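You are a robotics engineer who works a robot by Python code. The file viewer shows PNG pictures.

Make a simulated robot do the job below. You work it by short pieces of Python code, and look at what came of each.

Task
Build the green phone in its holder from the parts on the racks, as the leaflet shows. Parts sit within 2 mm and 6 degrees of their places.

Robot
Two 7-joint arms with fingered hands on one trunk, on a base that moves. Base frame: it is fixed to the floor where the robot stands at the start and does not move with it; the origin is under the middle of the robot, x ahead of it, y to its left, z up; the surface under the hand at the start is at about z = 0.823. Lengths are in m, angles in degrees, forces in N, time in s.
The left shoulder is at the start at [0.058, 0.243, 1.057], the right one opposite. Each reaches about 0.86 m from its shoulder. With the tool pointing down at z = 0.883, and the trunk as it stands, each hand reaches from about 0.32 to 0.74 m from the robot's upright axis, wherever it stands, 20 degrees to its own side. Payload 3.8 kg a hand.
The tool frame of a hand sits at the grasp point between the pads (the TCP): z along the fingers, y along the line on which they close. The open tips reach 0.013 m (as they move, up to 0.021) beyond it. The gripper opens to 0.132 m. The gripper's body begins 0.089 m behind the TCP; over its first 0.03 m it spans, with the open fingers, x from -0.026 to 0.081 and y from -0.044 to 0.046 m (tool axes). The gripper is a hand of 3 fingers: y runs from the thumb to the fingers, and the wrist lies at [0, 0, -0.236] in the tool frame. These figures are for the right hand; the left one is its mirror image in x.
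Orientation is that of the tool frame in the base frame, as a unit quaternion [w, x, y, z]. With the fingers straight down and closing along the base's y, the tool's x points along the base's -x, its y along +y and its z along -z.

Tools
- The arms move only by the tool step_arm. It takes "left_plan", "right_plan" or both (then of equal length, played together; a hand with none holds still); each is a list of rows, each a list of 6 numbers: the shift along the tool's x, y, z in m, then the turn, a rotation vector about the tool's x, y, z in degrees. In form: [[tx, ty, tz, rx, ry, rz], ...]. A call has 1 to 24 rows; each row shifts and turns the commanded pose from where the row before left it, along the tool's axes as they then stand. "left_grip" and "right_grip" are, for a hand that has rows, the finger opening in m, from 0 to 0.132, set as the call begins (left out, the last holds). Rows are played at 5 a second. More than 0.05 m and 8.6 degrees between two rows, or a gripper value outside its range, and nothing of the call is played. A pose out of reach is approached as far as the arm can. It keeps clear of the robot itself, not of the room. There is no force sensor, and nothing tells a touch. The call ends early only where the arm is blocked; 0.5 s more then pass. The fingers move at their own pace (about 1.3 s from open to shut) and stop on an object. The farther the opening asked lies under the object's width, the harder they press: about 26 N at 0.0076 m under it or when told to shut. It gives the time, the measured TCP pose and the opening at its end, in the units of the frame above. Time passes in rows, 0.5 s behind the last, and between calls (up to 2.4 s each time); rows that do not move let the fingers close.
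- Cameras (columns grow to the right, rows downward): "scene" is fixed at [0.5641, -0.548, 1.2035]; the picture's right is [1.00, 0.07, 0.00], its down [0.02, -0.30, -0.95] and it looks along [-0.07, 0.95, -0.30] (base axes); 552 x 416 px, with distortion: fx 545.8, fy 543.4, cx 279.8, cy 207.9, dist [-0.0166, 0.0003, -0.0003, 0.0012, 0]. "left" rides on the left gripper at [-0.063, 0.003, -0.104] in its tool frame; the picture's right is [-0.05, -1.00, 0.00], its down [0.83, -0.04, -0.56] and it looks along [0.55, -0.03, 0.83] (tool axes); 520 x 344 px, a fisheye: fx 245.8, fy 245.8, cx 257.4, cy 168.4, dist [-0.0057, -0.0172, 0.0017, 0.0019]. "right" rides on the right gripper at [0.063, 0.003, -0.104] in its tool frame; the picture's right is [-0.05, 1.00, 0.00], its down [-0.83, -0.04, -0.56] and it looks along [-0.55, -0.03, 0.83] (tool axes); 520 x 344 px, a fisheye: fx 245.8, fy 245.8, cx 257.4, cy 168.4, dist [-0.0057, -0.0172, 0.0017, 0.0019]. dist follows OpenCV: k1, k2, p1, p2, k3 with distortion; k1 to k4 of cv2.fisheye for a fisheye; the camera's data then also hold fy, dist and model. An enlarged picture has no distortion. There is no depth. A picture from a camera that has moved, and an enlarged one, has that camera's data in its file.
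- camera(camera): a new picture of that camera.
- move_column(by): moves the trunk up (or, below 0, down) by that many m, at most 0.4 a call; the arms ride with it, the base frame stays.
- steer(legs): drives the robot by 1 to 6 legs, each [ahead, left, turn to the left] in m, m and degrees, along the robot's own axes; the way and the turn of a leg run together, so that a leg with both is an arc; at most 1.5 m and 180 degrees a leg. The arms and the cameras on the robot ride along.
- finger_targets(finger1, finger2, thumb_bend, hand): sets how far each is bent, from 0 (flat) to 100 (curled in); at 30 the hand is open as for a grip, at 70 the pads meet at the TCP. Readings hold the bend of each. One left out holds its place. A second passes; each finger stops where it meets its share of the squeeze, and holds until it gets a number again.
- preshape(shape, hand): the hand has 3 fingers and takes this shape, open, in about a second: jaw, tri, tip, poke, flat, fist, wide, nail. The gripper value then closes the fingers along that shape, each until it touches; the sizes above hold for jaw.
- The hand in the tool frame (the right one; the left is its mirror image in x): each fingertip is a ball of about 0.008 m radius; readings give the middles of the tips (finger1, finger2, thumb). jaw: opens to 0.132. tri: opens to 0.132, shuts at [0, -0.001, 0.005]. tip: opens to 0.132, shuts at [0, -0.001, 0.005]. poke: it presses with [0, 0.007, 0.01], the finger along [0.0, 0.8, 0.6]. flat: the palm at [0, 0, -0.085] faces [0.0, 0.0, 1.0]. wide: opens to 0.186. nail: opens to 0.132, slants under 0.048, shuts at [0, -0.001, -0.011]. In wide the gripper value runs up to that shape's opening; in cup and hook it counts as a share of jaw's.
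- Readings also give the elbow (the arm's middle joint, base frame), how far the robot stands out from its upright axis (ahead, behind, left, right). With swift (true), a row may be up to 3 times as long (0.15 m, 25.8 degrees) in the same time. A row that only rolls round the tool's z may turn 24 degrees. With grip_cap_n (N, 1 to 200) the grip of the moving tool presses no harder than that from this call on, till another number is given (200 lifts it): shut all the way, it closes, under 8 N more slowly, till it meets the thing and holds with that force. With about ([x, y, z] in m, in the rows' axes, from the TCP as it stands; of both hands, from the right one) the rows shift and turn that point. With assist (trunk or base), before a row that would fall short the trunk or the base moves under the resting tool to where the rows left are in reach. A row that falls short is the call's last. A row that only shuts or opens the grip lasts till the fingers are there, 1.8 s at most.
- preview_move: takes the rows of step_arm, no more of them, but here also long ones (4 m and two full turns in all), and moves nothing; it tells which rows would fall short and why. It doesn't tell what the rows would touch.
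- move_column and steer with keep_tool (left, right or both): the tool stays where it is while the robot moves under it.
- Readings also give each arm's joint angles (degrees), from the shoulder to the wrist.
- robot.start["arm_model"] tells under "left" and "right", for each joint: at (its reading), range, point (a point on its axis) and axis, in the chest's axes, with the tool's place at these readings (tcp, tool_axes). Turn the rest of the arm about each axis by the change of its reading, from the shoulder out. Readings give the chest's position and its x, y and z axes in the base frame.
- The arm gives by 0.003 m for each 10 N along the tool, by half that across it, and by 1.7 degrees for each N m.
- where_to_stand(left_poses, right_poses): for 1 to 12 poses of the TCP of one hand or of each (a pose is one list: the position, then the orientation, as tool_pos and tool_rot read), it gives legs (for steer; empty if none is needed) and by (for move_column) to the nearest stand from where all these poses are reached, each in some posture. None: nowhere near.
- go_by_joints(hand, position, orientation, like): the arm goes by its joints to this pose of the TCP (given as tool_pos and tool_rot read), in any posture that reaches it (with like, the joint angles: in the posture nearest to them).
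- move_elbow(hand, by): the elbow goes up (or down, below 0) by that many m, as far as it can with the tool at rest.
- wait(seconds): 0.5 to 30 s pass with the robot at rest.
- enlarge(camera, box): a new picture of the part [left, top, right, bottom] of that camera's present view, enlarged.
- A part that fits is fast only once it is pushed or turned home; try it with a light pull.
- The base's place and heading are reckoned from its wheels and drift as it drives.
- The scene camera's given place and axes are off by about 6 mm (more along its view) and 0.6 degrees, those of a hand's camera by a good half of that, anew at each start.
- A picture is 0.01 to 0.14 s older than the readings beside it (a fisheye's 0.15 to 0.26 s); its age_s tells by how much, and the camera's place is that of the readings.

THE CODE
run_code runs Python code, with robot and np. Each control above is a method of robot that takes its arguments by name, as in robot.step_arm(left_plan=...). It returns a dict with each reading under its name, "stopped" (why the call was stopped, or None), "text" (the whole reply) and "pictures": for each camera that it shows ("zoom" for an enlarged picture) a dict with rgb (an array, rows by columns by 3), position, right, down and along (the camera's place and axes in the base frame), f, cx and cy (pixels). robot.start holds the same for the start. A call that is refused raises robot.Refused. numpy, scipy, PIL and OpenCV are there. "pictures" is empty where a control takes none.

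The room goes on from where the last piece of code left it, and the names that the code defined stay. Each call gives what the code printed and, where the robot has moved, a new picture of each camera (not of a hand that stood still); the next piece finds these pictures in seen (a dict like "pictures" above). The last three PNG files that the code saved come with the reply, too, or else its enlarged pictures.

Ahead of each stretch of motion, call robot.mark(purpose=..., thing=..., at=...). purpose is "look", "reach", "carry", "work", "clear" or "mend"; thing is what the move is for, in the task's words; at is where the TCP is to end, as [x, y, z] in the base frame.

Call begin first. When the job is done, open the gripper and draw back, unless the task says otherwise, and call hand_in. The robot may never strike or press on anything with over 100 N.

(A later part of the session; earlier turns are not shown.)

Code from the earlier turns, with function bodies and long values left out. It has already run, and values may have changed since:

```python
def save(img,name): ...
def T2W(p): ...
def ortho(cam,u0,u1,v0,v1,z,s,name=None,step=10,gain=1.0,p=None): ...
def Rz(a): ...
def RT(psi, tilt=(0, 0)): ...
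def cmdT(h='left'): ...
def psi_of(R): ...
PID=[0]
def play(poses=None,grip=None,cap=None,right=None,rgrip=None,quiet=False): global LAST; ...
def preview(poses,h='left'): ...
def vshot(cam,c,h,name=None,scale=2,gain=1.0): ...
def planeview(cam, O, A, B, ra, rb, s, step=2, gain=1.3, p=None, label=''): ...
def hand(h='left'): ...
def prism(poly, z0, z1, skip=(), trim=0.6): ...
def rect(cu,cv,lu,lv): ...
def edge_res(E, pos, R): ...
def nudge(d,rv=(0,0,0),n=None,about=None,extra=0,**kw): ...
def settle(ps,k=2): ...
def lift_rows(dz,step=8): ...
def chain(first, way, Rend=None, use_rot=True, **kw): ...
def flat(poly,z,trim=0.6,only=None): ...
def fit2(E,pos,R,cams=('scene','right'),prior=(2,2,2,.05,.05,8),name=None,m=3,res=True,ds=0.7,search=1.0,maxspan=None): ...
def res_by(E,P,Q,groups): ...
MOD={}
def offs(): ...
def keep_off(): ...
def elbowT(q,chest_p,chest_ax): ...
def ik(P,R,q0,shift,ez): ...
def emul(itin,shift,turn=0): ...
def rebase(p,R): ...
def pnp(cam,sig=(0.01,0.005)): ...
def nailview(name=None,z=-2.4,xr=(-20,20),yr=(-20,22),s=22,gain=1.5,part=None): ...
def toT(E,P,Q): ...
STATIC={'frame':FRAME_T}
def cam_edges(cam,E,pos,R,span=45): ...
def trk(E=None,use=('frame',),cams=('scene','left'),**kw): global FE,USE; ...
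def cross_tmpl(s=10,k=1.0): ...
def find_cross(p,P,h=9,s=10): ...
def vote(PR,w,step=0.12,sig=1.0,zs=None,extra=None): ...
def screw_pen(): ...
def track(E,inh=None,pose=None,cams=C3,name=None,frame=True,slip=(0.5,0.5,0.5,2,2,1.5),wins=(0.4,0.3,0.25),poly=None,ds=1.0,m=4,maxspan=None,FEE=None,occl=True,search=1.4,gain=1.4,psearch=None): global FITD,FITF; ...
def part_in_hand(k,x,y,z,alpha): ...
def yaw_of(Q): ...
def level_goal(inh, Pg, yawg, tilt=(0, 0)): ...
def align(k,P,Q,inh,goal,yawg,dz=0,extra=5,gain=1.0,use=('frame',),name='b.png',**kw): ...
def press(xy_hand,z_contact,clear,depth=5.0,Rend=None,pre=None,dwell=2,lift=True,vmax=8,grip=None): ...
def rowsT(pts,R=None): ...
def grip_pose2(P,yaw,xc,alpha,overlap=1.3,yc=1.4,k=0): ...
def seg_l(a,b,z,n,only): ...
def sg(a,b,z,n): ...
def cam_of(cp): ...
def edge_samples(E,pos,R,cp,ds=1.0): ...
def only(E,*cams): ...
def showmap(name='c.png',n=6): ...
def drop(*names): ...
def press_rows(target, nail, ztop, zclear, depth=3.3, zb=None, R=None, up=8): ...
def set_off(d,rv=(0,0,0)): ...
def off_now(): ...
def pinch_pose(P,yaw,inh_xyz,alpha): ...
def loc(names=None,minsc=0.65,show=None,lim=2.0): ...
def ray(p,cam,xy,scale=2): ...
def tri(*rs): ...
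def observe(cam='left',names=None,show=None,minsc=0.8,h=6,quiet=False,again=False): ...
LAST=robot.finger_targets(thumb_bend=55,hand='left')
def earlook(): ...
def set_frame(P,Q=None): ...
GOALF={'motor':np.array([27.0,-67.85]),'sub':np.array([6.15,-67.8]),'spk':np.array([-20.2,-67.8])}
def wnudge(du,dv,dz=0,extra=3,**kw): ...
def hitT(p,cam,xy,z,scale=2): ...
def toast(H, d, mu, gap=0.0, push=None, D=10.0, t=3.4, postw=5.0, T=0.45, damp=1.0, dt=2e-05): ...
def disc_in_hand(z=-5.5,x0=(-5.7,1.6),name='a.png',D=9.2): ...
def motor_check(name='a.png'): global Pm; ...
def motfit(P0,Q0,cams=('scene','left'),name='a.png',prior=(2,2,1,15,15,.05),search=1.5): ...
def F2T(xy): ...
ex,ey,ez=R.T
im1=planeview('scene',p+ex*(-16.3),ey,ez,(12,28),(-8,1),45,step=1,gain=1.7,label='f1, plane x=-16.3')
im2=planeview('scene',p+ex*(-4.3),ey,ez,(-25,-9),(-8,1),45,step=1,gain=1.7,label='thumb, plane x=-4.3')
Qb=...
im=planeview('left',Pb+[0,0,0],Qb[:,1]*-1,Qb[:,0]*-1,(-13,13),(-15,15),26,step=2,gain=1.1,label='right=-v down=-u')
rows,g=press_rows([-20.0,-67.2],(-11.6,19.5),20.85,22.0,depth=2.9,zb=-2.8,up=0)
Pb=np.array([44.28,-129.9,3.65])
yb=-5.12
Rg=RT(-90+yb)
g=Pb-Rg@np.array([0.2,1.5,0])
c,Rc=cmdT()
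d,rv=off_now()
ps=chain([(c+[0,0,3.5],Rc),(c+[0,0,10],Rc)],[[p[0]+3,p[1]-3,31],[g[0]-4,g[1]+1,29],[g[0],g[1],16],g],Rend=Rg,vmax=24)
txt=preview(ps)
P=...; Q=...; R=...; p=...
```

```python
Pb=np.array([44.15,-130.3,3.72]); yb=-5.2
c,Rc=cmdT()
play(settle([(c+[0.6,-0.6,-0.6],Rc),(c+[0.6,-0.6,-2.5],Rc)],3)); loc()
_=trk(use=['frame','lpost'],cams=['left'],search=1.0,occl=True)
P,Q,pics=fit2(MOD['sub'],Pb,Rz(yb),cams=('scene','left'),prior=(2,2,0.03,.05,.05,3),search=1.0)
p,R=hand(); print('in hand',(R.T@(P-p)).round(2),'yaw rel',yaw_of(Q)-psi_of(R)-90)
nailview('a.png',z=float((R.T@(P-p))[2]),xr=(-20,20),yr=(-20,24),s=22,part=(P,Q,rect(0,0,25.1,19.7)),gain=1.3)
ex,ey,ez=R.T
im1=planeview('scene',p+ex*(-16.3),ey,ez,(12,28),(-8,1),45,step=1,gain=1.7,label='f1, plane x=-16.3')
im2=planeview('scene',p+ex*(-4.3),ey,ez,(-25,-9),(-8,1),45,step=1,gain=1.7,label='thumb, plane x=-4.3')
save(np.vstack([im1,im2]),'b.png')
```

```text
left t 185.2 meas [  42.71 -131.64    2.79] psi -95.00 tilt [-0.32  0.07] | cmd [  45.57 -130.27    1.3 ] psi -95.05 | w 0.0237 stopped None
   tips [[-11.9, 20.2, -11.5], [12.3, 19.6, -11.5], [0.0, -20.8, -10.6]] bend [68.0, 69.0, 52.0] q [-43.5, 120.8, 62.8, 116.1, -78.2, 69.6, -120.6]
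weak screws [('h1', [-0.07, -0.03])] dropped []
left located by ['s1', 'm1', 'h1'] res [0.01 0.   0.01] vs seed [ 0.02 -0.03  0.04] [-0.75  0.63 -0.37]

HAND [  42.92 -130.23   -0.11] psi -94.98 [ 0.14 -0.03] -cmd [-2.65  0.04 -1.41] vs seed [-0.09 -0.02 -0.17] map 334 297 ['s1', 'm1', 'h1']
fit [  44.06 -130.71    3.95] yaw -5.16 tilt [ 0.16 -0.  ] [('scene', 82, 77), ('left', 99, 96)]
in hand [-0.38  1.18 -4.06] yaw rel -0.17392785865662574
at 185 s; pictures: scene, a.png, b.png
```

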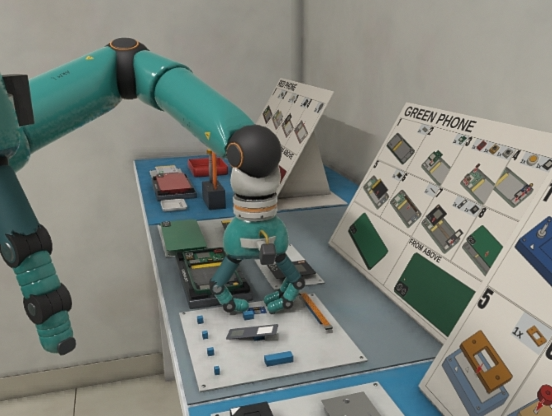

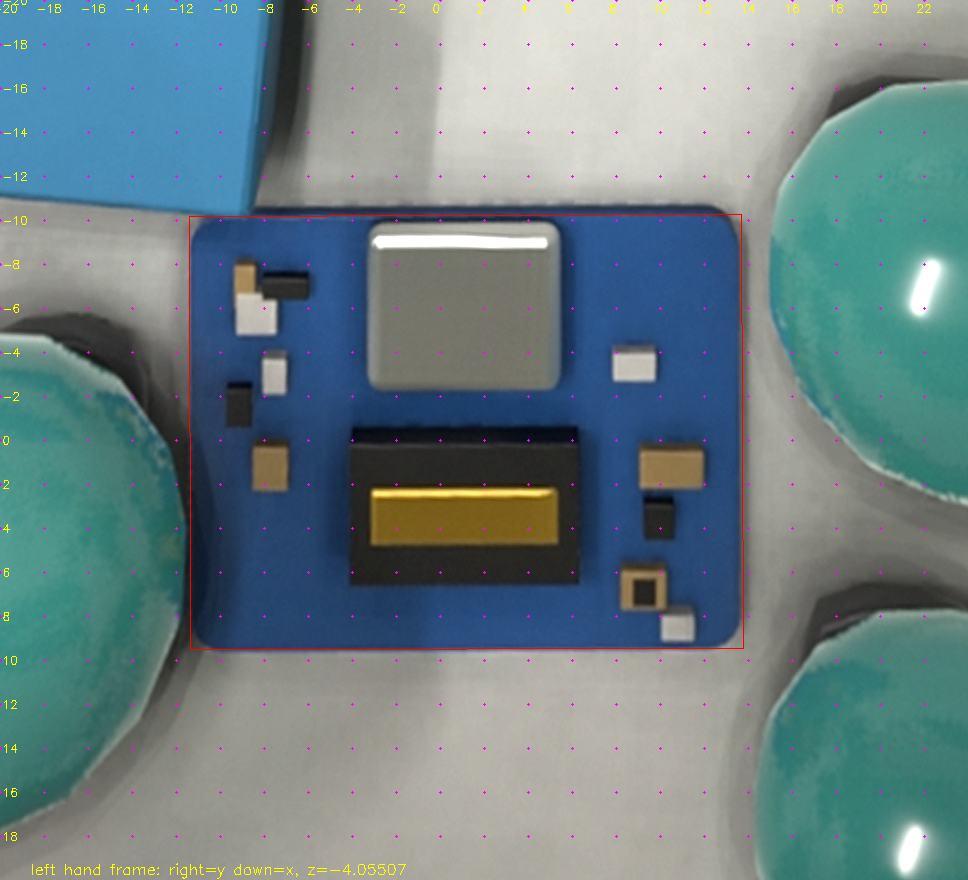

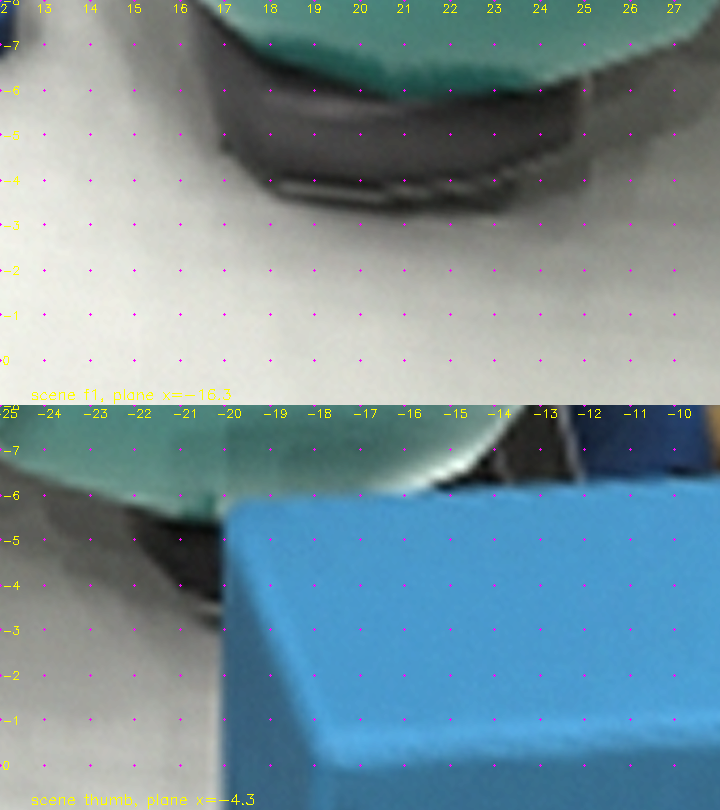

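```python
MOD['subt']=MOD['sub']+flat(rect(0,2.75,8.3,2.4),1.4,trim=0.5)
c,Rc=cmdT()
play([(c+[0,0,-0.4],Rc)]*3,grip=0,cap=4); loc()
P,Q,inh,pics=trk(MOD['sub'],pose=(Pb+[0.2,-0.3,0.1],Rz(yb)),use=['frame','lpost'],cams=['scene','left'],slip=(1,1,.4,3,3,3),search=1.2,name='b.png')
p,R=hand()
nailview('a.png',z=float((R.T@(P-p))[2]),xr=(-20,20),yr=(-20,24),s=22,part=(P,Q,rect(0,0,25.1,19.7)),gain=1.3)
vshot('scene',P+[10,-5,0],12,'c.png',gain=1.4);
```

```text
left t 186.4 meas [  42.67 -131.74    2.39] psi -95.00 tilt [-0.32  0.07] | cmd [  45.57 -130.27    0.9 ] psi -95.05 | w 0.0181 stopped None
   tips [[-13.0, 17.1, -11.2], [11.8, 16.8, -10.4], [-0.5, -19.0, -11.5]] bend [70.0, 70.0, 53.0] q [-43.5, 120.8, 62.8, 116.1, -78.3, 69.5, -120.6]
weak screws [('h1', [-0.03, -0.02])] dropped []
left located by ['s1', 'm1', 'h1'] res [0.   0.   0.01] vs seed [-0.01 -0.02  0.03] [-0.07 -0.05  0.  ]
  vote part [-0.36  0.36 -0.12] 0.44
PART [  43.85 -130.74    3.99] yaw -4.96 tilt [0.73 0.17] [('scene', 34, 33), ('left', 53, 53)] slip [-0.5  -0.14  0.17  0.74  0.17  0.24] in hand [-0.36  0.96 -4.54]
HAND [  42.93 -130.29   -0.55] psi -94.96 [ 0.14 -0.03] -cmd [-2.64 -0.02 -1.45] vs seed [-0.1  -0.02 -0.18] map 329 286 ['s1', 'm1', 'h1']
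at 186 s; pictures: scene, left, b.png, a.png, c.png
```

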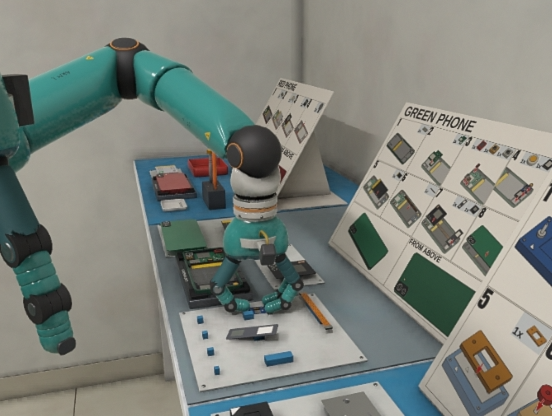

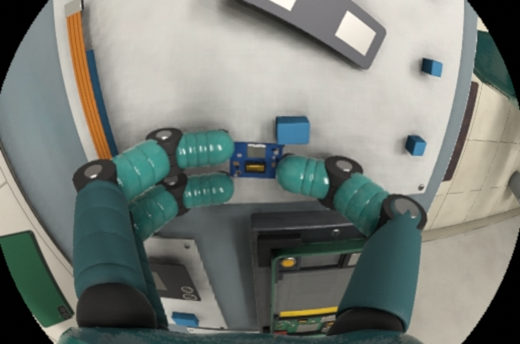

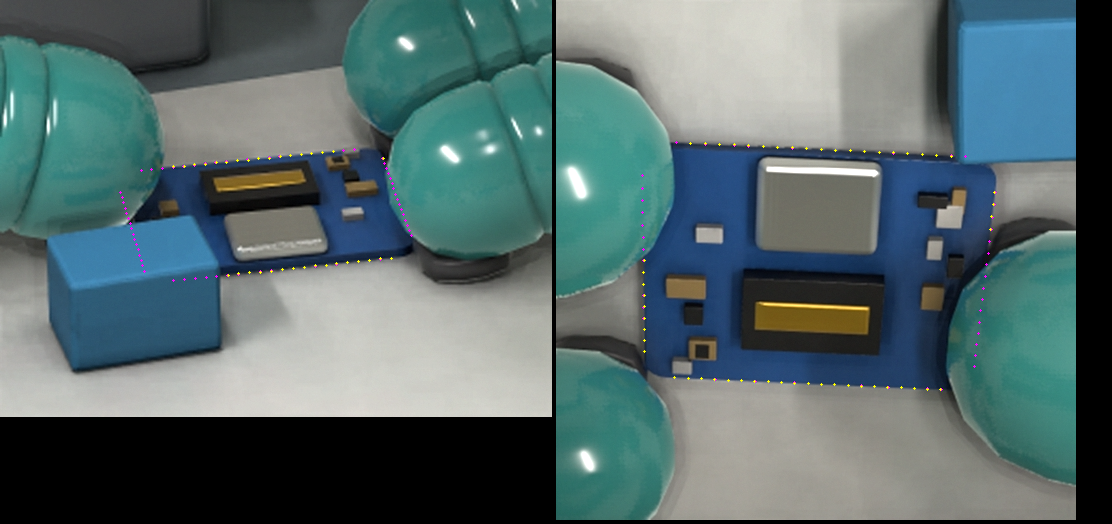

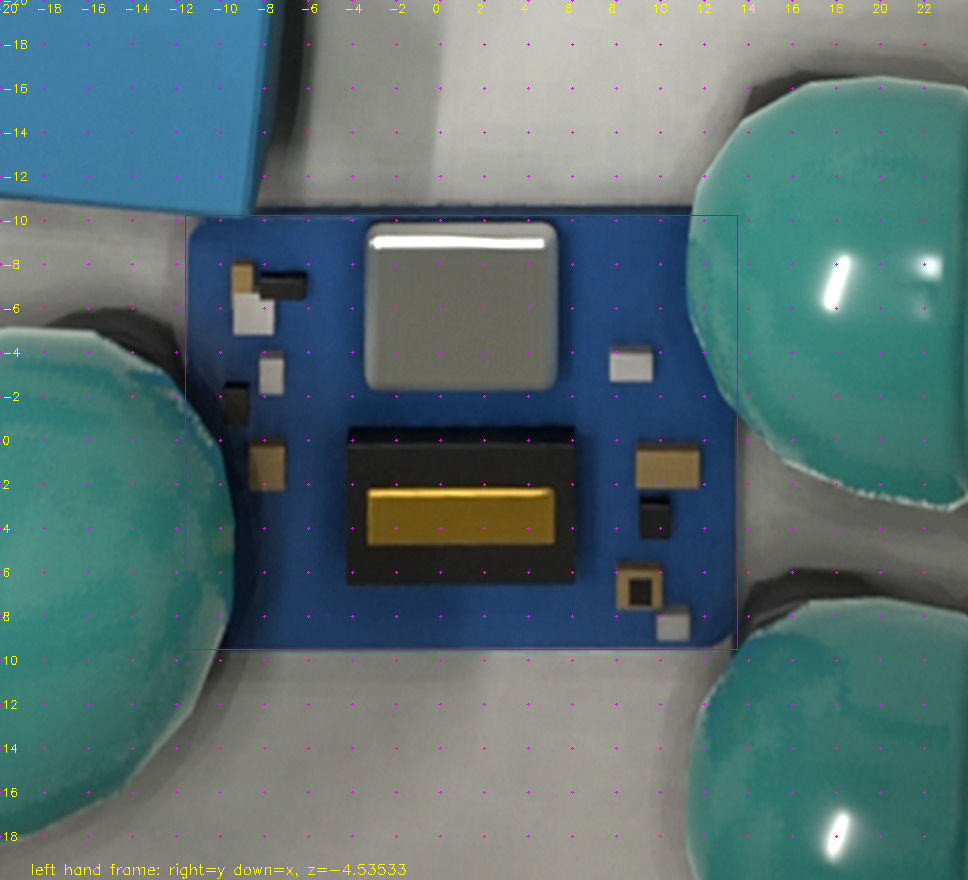

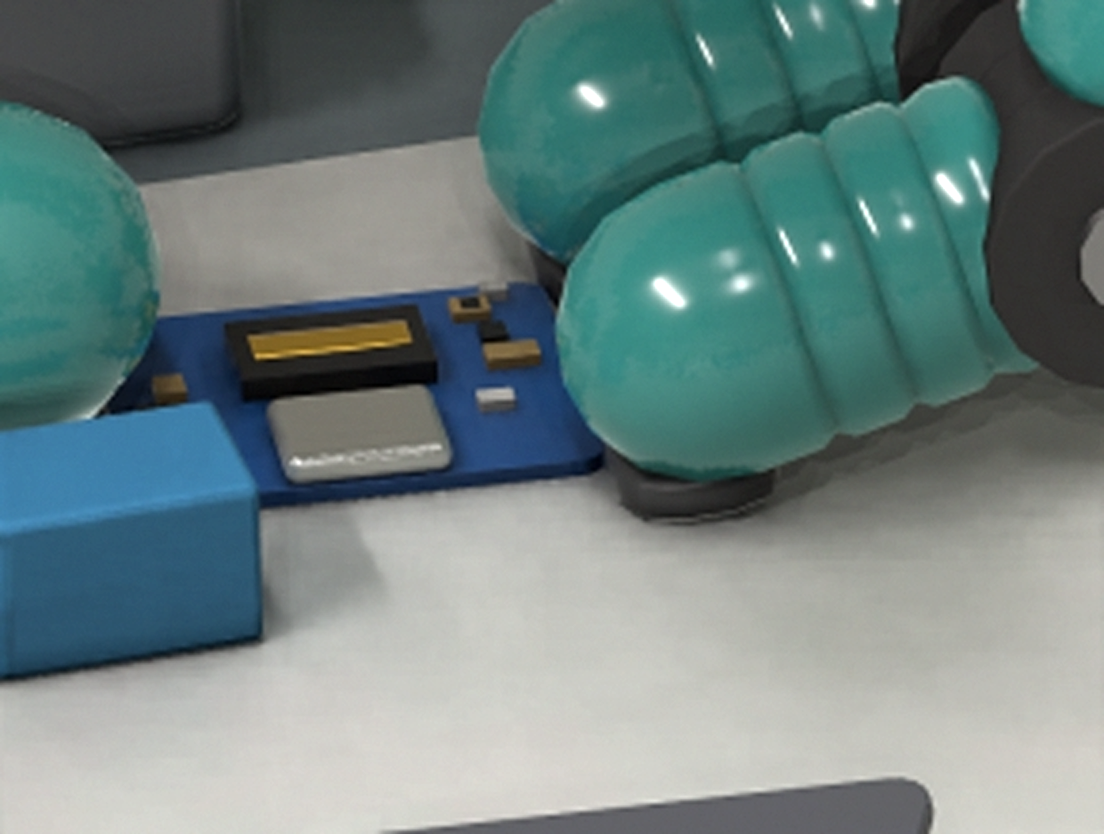

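```python
GB=F2T(GOALF['sub']); print(GB)
robot.mark(purpose='carry',thing='blue sub-board',at=T2W([GB[0]-1.2,GB[1],21.3]).tolist())
c,Rc=cmdT()
play(settle([(c+[0,0,2],Rc),(c+[0,0,5],Rc)],1),cap=3); loc()
inh=(np.array([-0.36,1.1,-3.7]),inh[1])
P,Q,inh,pics=trk(MOD['subt'],inh=inh,use=['frame','lpost'],cams=['scene','left'],slip=(.6,.6,.6,3,3,3),search=1.2,name='b.png'); keep_off()
vshot('scene',P+[4,-5,0],16,'c.png',gain=1.4);
```

```text
[  5.7817 -67.7606]
left t 187.2 meas [  43.41 -133.19    7.29] psi -95.00 tilt [-0.26 -0.02] | cmd [  45.57 -130.27    5.9 ] psi -95.05 | w 0.0181 stopped None
   tips [[-13.0, 17.1, -11.2], [11.8, 16.8, -10.4], [-0.5, -19.0, -11.5]] bend [70.0, 70.0, 53.0] q [-42.8, 120.5, 63.0, 116.1, -77.8, 70.3, -120.7]
weak screws [('h1', [0.02, -0.01])] dropped []
left located by ['s1', 'm1', 'h1'] res [0.01 0.   0.01] vs seed [-0.04  0.03  0.  ] [-0.02 -0.69  0.79]
  vote part [-0.12  0.36  0.36] 0.32
PART [  43.96 -130.83    7.75] yaw -4.61 tilt [0.95 0.93] [('scene', 40, 27), ('left', 70, 63)] slip [-0.1   0.16  0.71  0.23  0.77  0.36] in hand [-0.21  0.98 -4.41]
HAND [  43.   -130.53    3.34] psi -94.97 [ 0.13 -0.04] -cmd [-2.57 -0.26 -2.56] vs seed [-0.1  -0.04 -0.2 ] map 333 291 ['s1', 'm1', 'h1']
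at 187 s; pictures: scene, left, b.png, c.png
```

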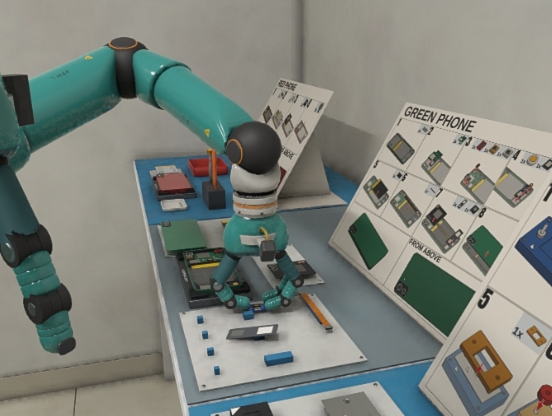

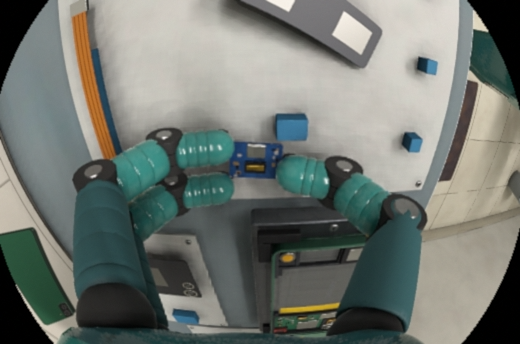

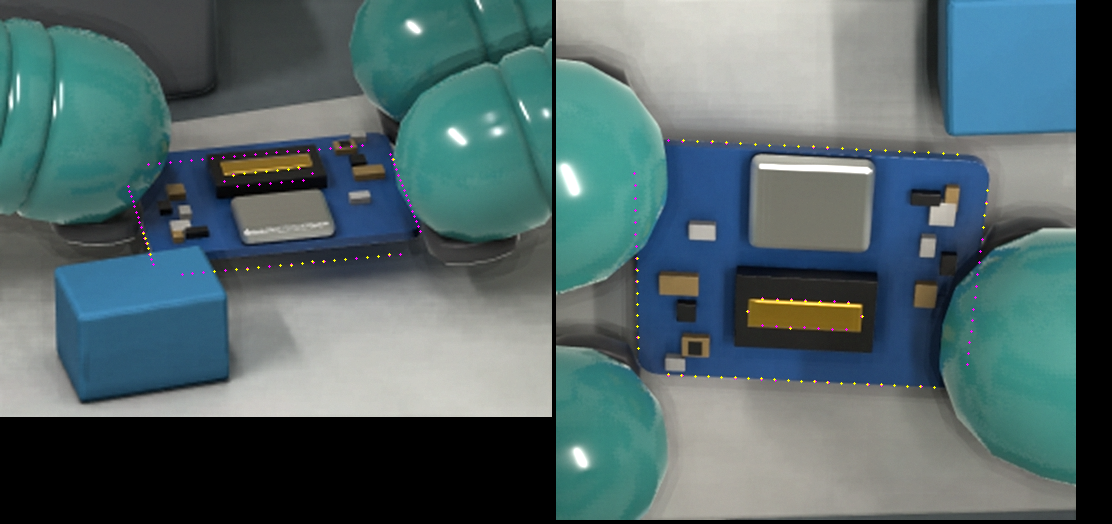

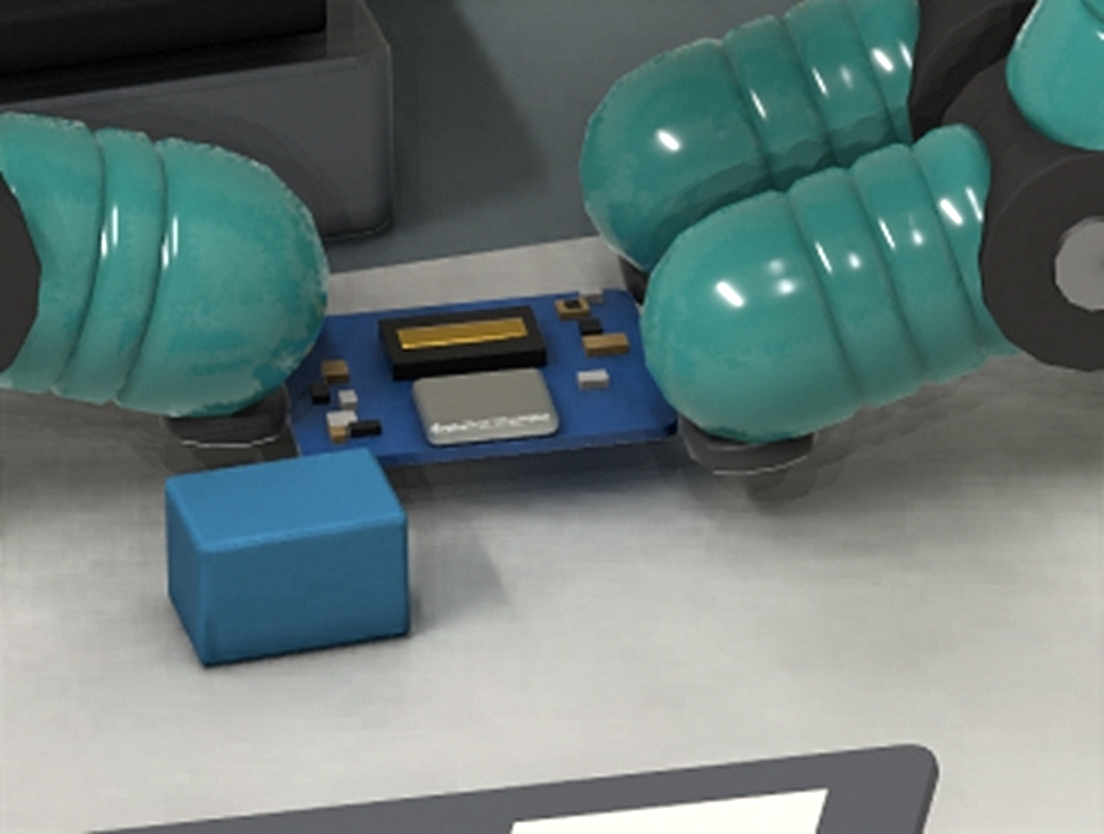

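```python
PID[0]+=1; loc()
P,Q,inh,pics=trk(MOD['subt'],inh=inh,use=['frame','lpost'],cams=['scene','left'],slip=(.6,.6,.6,3,3,3),search=1.2); keep_off()
ortho('left',-12,26,-82,-52,18.7,26,'a.png',step=2,gain=2.2)
ortho('scene',-12,26,-82,-52,18.7,26,'b.png',step=2,gain=2.2);
```

```text
weak screws [('h1', [-0.05, -0.06])] dropped []
left located by ['s1', 'm1', 'h1'] res [0.01 0.01 0.02] vs seed [-0.02 -0.06  0.01] [-0.19  0.1  -0.01]
  vote part [-0.    0.12 -0.12] 0.34
PART [  43.98 -130.47    7.44] yaw -4.96 tilt [0.13 1.05] [('scene', 45, 28), ('left', 63, 53)] slip [ 0.02  0.36 -0.27 -0.84  0.11 -0.34] in hand [ 0.14  0.97 -4.14]
HAND [  43.   -130.52    3.3 ] psi -94.97 [ 0.14 -0.04] -cmd [-2.57 -0.25 -2.6 ] vs seed [-0.07 -0.03 -0.09] map 335 287 ['s1', 'm1', 'h1']
at 187 s; pictures: a.png, b.png
```

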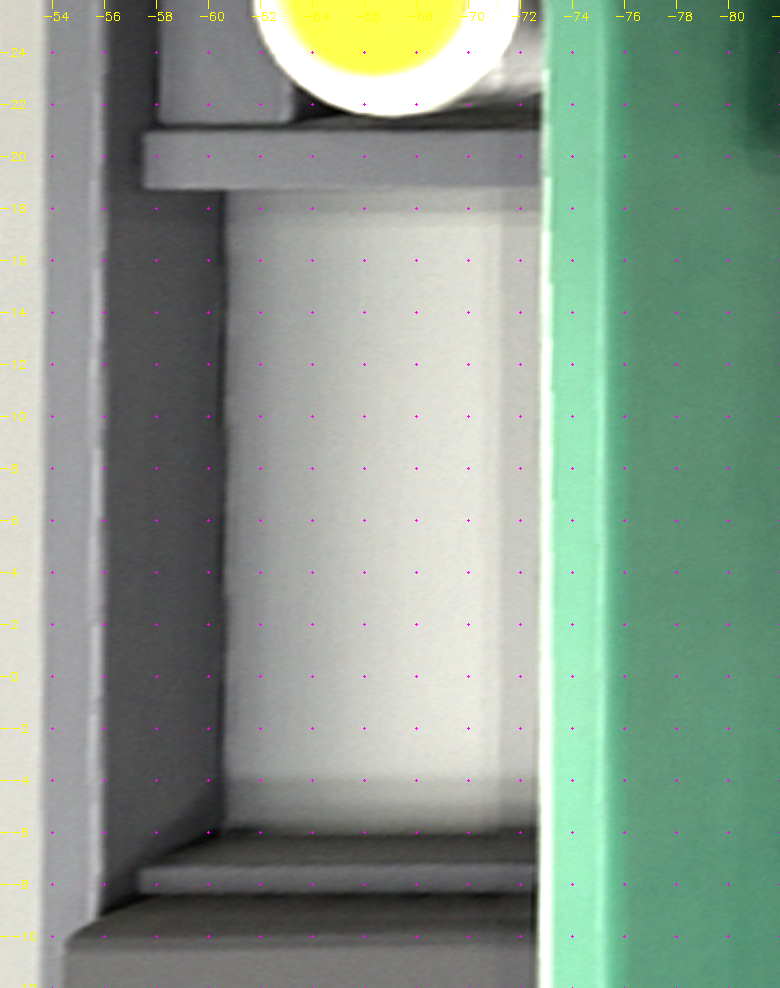

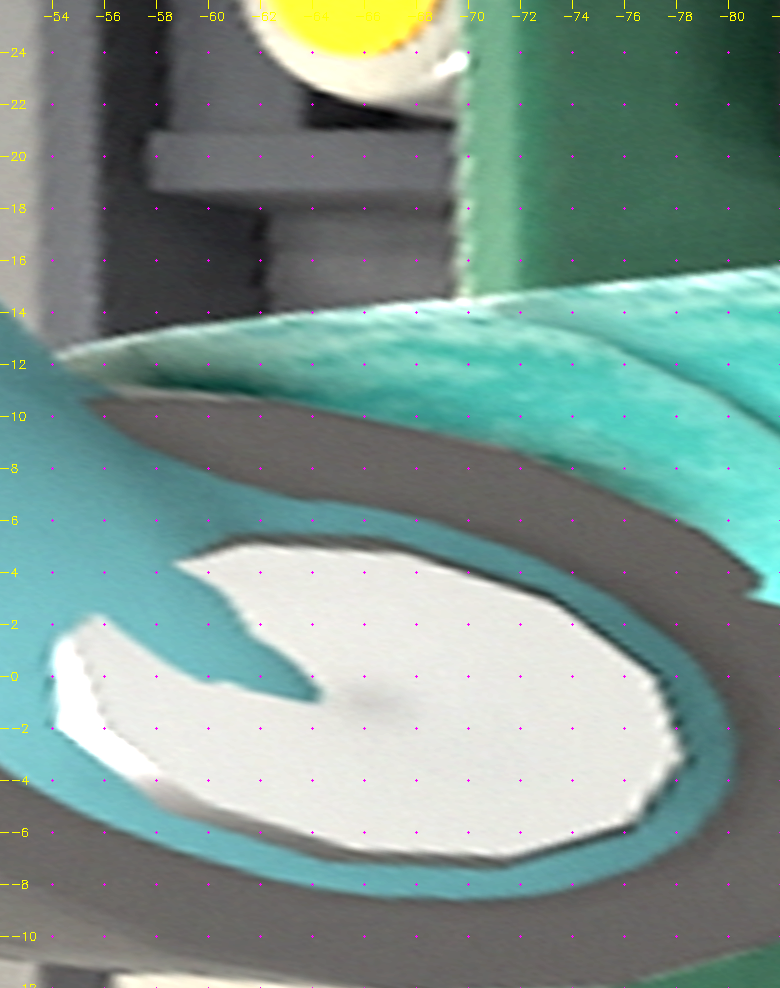

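```python
GB=np.array([5.75,-67.76])
g,Rg=level_goal(inh,np.r_[GB,26.3],-0.1); print(g,psi_of(Rg))
p,R=hand()
ps=lift_rows(11,step=8)
set_off([-2.6,0.15,-1.0],[-0.45,-0.03,0.0])
ps=chain(ps,[[p[0]-1,p[1]+1,29],[g[0]+3,g[1]-5,30],g],Rend=Rg,vmax=20)
txt=preview(ps); print(len(ps),txt)
if txt.startswith('every'):
    play(settle(ps,4)); loc()
    P,Q,inh,pics=trk(MOD['subt'],inh=inh,use=['frame'],cams=['scene','left'],slip=(.6,.6,.5,3,3,3),search=1.2,name='b.png'); keep_off()
    print('off goal',(P[:2]-GB).round(2))
```

```text
[  4.7771 -67.9024  22.1635] -90.10952219450648
8 every row is in reach
left fingertips at the last pose, as now bent (base frame): [[0.442, 0.184, 0.857], [0.434, 0.207, 0.857], [0.404, 0.183, 0.858]]
left t 189.6 meas [  4.89 -71.29  23.89] psi -90.33 tilt [-0.06  0.09] | cmd [  7.38 -68.05  23.16] psi -90.11 | w 0.0181 stopped None
   tips [[-13.0, 17.1, -11.2], [11.8, 16.8, -10.4], [-0.5, -19.0, -11.5]] bend [70.0, 70.0, 53.0] q [-40.6, 105.4, 64.0, 124.7, -80.7, 77.6, -120.2]
weak screws [] dropped []
left located by ['s1', 's4', 'm1', 'm2', 'h1'] res [0.01 0.04 0.02 0.02 0.  ] vs seed [-0.1   0.25 -0.11] [ 0.12 -0.34 -0.42]
  vote part [-0.    0.24 -0.36] 0.39
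PART [  6.15 -68.2   25.87] yaw -1.34 tilt [0.63 0.02] [('scene', 57, 51), ('left', 65, 56)] slip [-0.01  0.15 -0.37  0.86 -0.87 -0.99] in hand [ 0.29  0.97 -3.76]
HAND [  5.19 -68.5   22.1 ] psi -90.37 [-0.14 -0.19] -cmd [-2.19 -0.45 -1.06] vs seed [-0.02  0.07 -0.11] map 701 582 ['s1', 's4', 'm1', 'm2', 'h1']
off goal [ 0.4  -0.44]
at 190 s; pictures: scene, left, b.png
```

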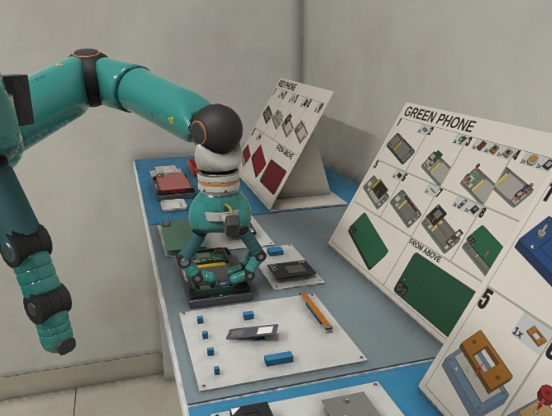

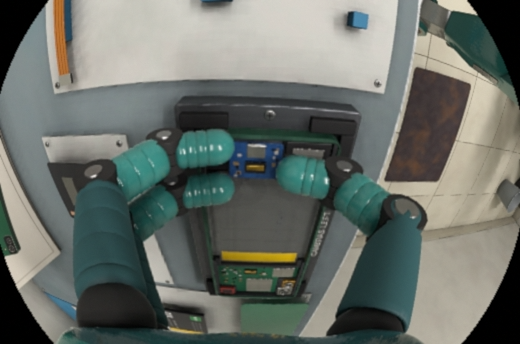

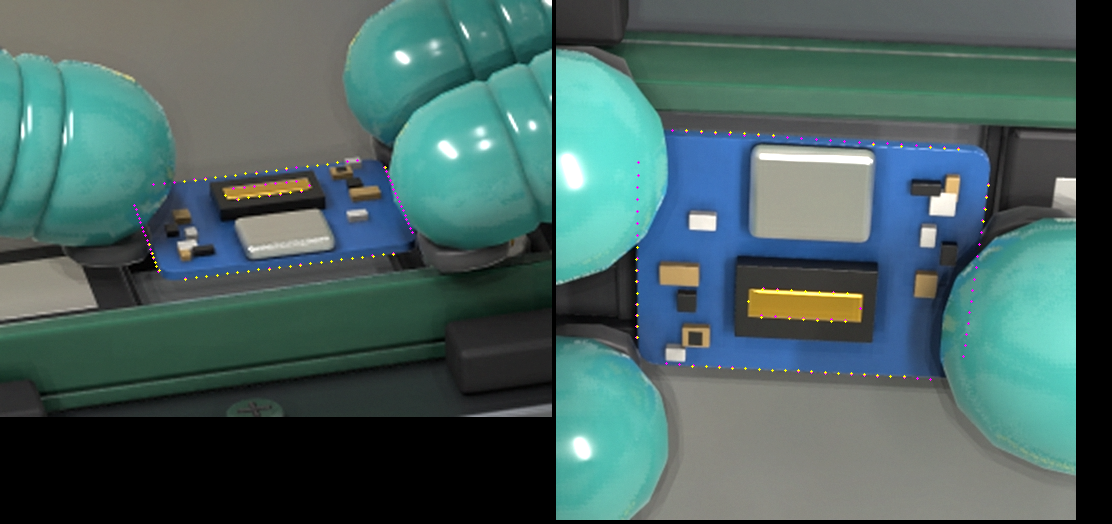

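```python
nudge([-0.65,0.4,-1.0],rv=(0,0,1.3),about=P,n=1,extra=3,quiet=True); loc()
P,Q,inh,pics=trk(MOD['subt'],inh=inh,use=['frame'],cams=['scene','left'],slip=(.4,.4,.4,3,3,3),search=1.0,name='b.png'); keep_off()
print('off goal',(P[:2]-GB).round(2))
```

```text
weak screws [] dropped []
left located by ['s1', 's4', 'm1', 'm2', 'h1'] res [0.01 0.02 0.01 0.03 0.02] vs seed [ 0.   -0.13  0.18] [-0.97 -0.49 -0.38]
  vote part [-0.04  0.08 -0.04] 0.46
PART [  6.21 -68.26  24.84] yaw 0.00 tilt [ 0.63 -0.12] [('scene', 58, 51), ('left', 66, 55)] slip [-0.03  0.05 -0.08  0.02 -0.17 -0.16] in hand [ 0.35  0.94 -3.68]
HAND [  5.3  -68.63  21.16] psi -88.87 [-0.16 -0.17] -cmd [-1.44 -0.96 -1.01] vs seed [-0.    0.05  0.01] map 726 592 ['s1', 's4', 'm1', 'm2', 'h1']
off goal [ 0.46 -0.5 ]
at 191 s; pictures: scene, b.png
```

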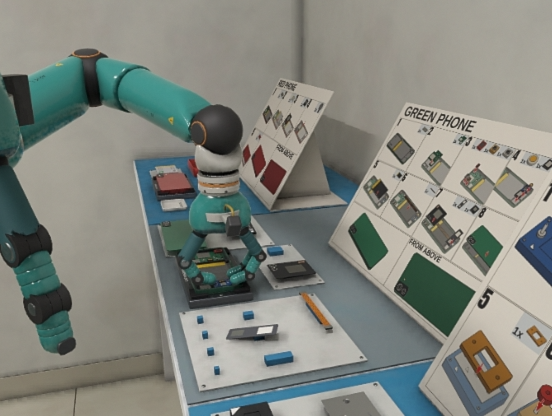

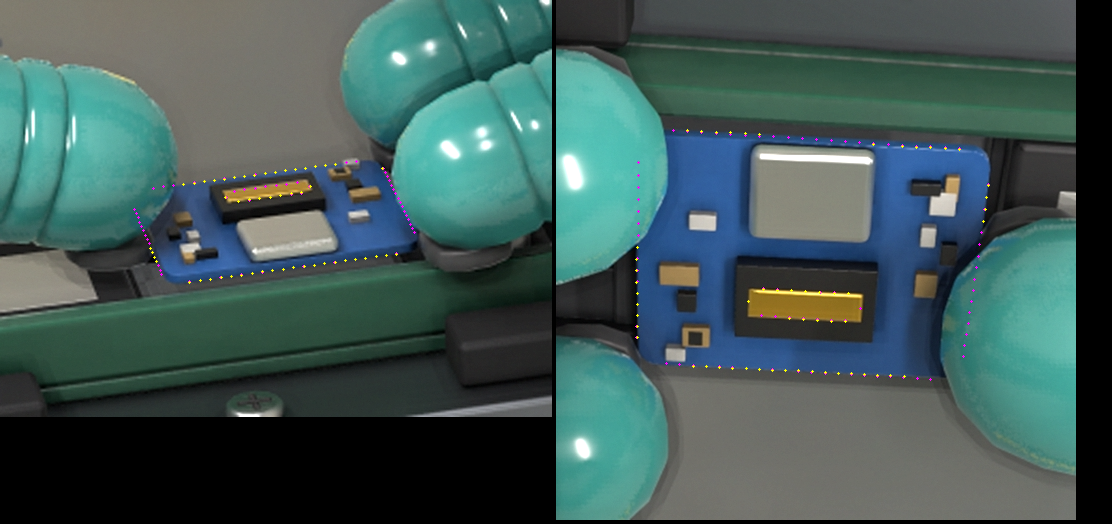

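```python
nudge([-0.4,0.4,0],n=1,extra=3,quiet=True); loc()
P,Q,inh,pics=trk(MOD['subt'],inh=inh,use=['frame'],cams=['scene','left'],slip=(.4,.4,.4,3,3,3),search=1.0,name='b.png'); keep_off()
print('off goal',(P[:2]-GB).round(2), LAST['left_joint angles'])
```

```text
weak screws [] dropped []
left located by ['s1', 's4', 'm1', 'm2', 'h1'] res [0.01 0.01 0.01 0.02 0.01] vs seed [ 0.03 -0.01  0.01] [0.18 0.62 0.41]
  vote part [-0.04  0.08 -0.04] 0.43
PART [  5.53 -67.    24.85] yaw 0.02 tilt [ 0.53 -0.22] [('scene', 59, 50), ('left', 60, 48)] slip [-0.01  0.01  0.05 -0.11 -0.08  0.04] in hand [ 0.36  0.93 -3.73]
HAND [  4.62 -67.39  21.12] psi -88.88 [-0.14 -0.19] -cmd [-1.71 -0.11 -1.04] vs seed [-0.01  0.06 -0.07] map 728 596 ['s1', 's4', 'm1', 'm2', 'h1']
off goal [-0.22  0.76] [-40.6, 105.2, 63.8, 124.8, -80.9, 77.5, -118.8]
at 191 s; pictures: scene, b.png
```

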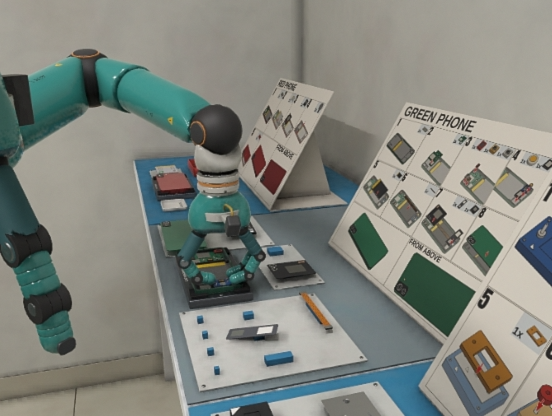

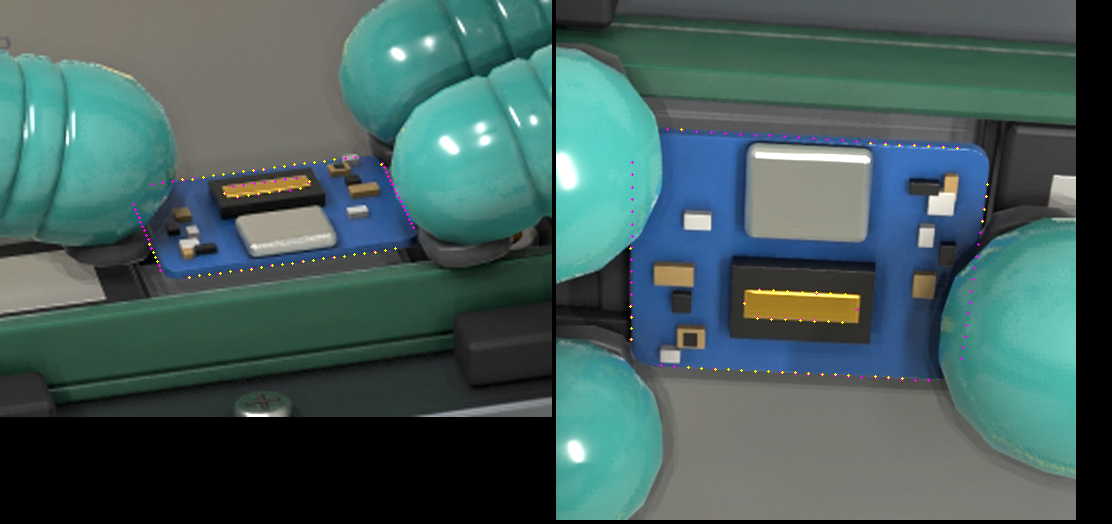

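```python
q0=np.array(LAST['left_joint angles'])
wnudge(0.15,-0.7); print(np.array(LAST['left_joint angles'])-q0); loc()
P,Q,inh,pics=trk(MOD['subt'],inh=inh,use=['frame'],cams=['scene','left'],slip=(.4,.4,.4,3,3,3),search=1.0,name='b.png'); keep_off()
print('off goal',(P[:2]-GB).round(2))
```

```text
[0.1 0.1 0.  0.1 0.1 0.  0.2]
weak screws [] dropped []
left located by ['s1', 's4', 'm1', 'm2', 'h1'] res [0.01 0.03 0.01 0.02 0.01] vs seed [ 0.12 -0.05  0.  ] [ 0.35 -0.47 -0.21]
  vote part [-0.04  0.08 -0.04] 0.45
PART [  5.26 -67.89  24.82] yaw 0.52 tilt [0.47 0.06] [('scene', 60, 53), ('left', 59, 54)] slip [ 0.01  0.08 -0.08 -0.06  0.26  0.49] in hand [ 0.44  0.94 -3.65]
HAND [  4.34 -68.36  21.17] psi -88.87 [-0.15 -0.18] -cmd [-2.14 -0.39 -0.99] vs seed [0.   0.05 0.01] map 722 605 ['s1', 's4', 'm1', 'm2', 'h1']
off goal [-0.49 -0.13]
at 192 s; pictures: scene, b.png
```

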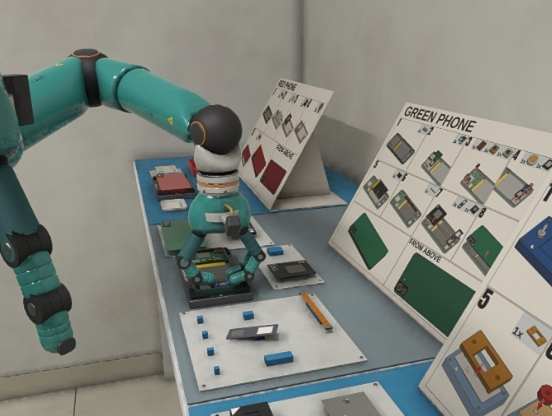

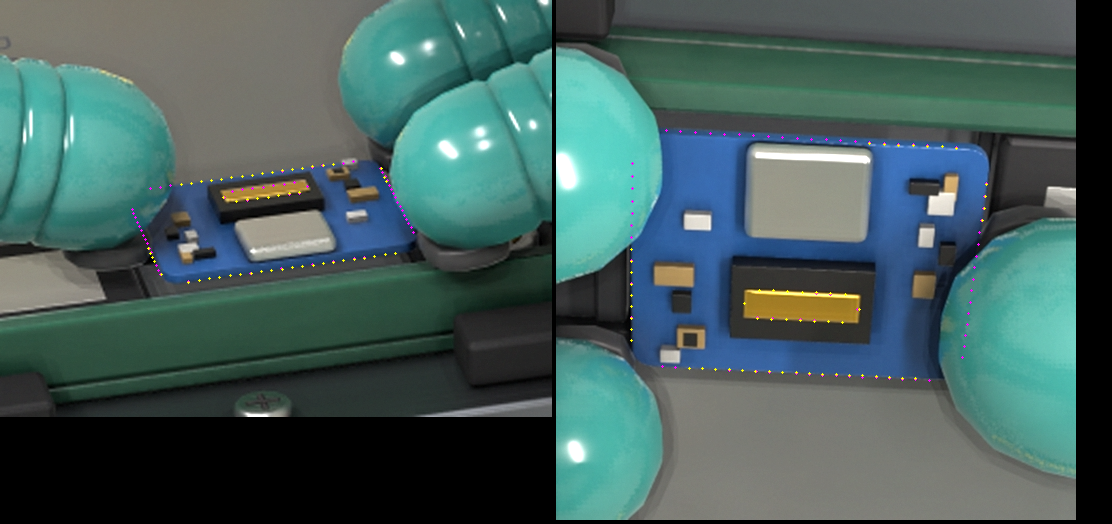

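```python
c,Rc=cmdT()
play([(c,Rc)]*2,grip=24,cap=200); loc()
P,Q,_,pics=trk(flat(rect(0,2.75,8.3,2.4),1.4,trim=0.5)+only(MOD['sub'][:3],'left'),pose=(np.r_[GB,17.25],np.eye(3)),use=['frame'],cams=['scene','left'],slip=(1,1,1,6,6,4),search=1.5,name='b.png',ds=0.6); keep_off()
print('off goal',(P[:2]-GB).round(2))
vshot('left',[6,-67.5,18],17,'a.png',gain=1.5);
```

```text
left t 193.5 meas [  3.23 -71.73  22.79] psi -88.83 tilt [-0.13  0.19] | cmd [  6.48 -67.97  22.16] psi -88.81 | w 0.0229 stopped None
   tips [[-12.0, 19.1, -10.4], [11.7, 20.3, -10.4], [0.0, -21.0, -11.6]] bend [68.0, 68.0, 52.0] q [-40.6, 105.3, 63.8, 124.9, -80.8, 77.5, -118.6]
weak screws [] dropped []
left located by ['s1', 's4', 'm1', 'm2', 'h1'] res [0.01 0.02 0.   0.02 0.01] vs seed [ 0.02 -0.03  0.02] [-0.06 -0.06 -0.03]
  vote part [-0.78  0.3   1.02] 0.21
PART [  5.18 -67.77  18.7 ] yaw -1.08 tilt [-0.09  5.47] [('scene', 28, 20), ('left', 115, 114)] slip [-0.57 -0.01  1.45 -0.14  5.47 -1.07] in hand [0.54 0.84 2.43]
HAND [  4.34 -68.33  21.13] psi -88.87 [-0.13 -0.2 ] -cmd [-2.14 -0.36 -1.03] vs seed [-0.    0.05 -0.06] map 740 602 ['s1', 's4', 'm1', 'm2', 'h1']
off goal [-0.57 -0.01]
at 194 s; pictures: scene, left, b.png, a.png
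```

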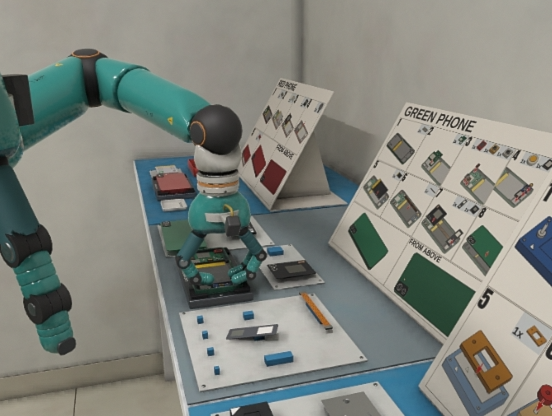

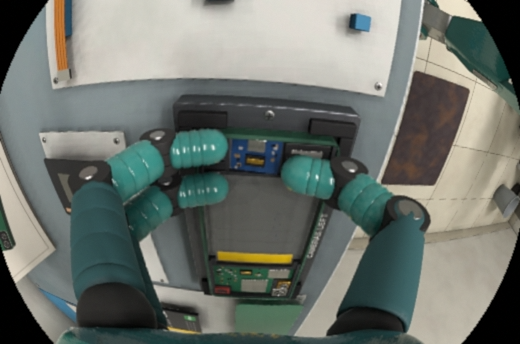

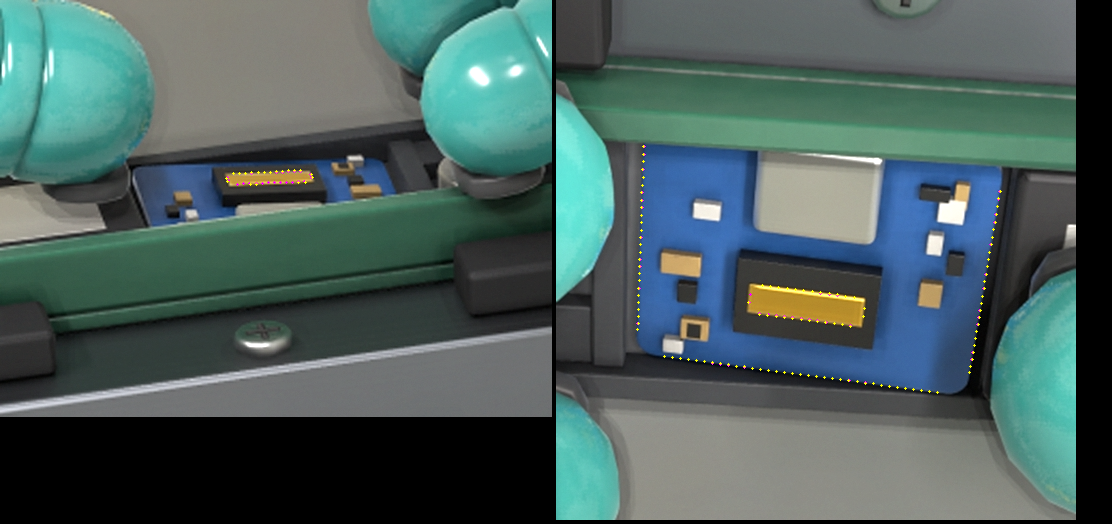

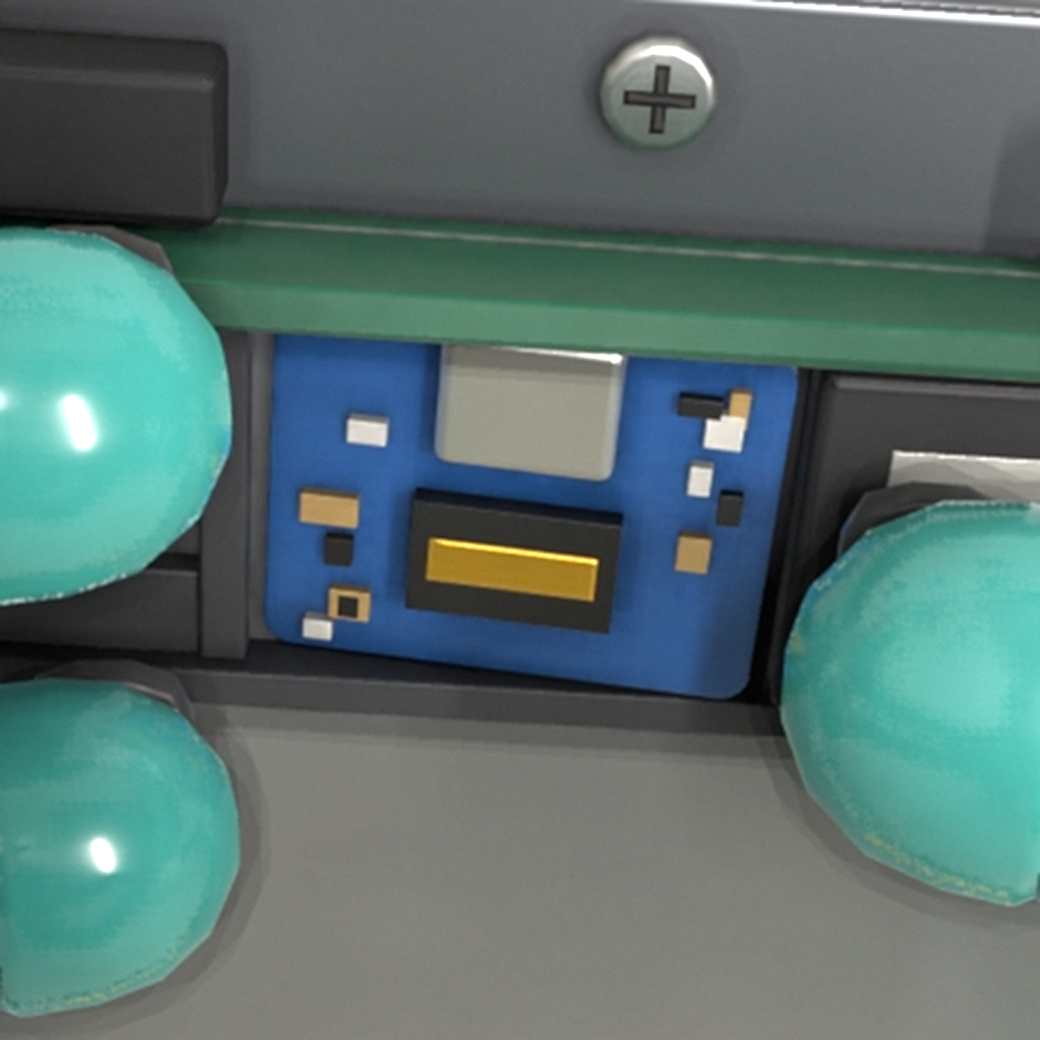

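```python
p,R=hand(); g=np.array([1.5,-65.2,0])-R@np.array([-11.6,24.0,0]); print(g)
robot.mark(purpose='mend',thing='blue sub-board',at=T2W([g[0]+2,g[1],16.8]).tolist())
set_off([-2.0,-0.4,-1.1],off_now()[1])
pts=[[*(p[:2]+(g[:2]-p[:2])*t),z] for t,z in ((0.05,22.8),(0.3,23.2),(0.62,23.2),(0.9,23.0),(1,22.0),(1,19.6))]
play(settle(rowsT(pts),3),grip=38); loc()
_=trk(use=['frame'],cams=['left'],search=1.0,occl=True); keep_off()
p,R=hand(); ex,ey,ez=R.T
im1=planeview('scene',p+ex*(-16.3),ey,ez,(18,36),(-9,4),40,step=1,gain=1.7,label='f1, plane x=-16.3'); save(im1,'a.png')
vshot('scene',[-15,-62,22],30,'b.png',gain=1.4);
```

```text
[-22.7235 -54.0748  -0.1081]
left t 195.4 meas [-23.32 -57.11  20.79] psi -88.83 tilt [-0.13  0.19] | cmd [-20.72 -53.67  20.7 ] psi -88.81 | w 0.035 stopped None
   tips [[-11.9, 26.4, -10.9], [11.7, 26.8, -10.2], [-0.9, -27.9, -11.6]] bend [63.0, 63.0, 45.0] q [-40.0, 99.3, 64.0, 130.5, -82.6, 79.7, -118.0]
weak screws [] dropped []
left located by ['s1', 's4', 'm1', 'm2', 'h1'] res [0.02 0.03 0.01 0.04 0.01] vs seed [-0.   -0.03  0.  ] [0.38 0.34 0.09]

HAND [-23.17 -53.74  19.64] psi -88.87 [-0.11 -0.19] -cmd [-2.44 -0.07 -1.06] vs seed [ 0.02  0.04 -0.07] map 772 627 ['s1', 's4', 'm1', 'm2', 'h1']
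at 195 s; pictures: scene, left, a.png, b.png
```

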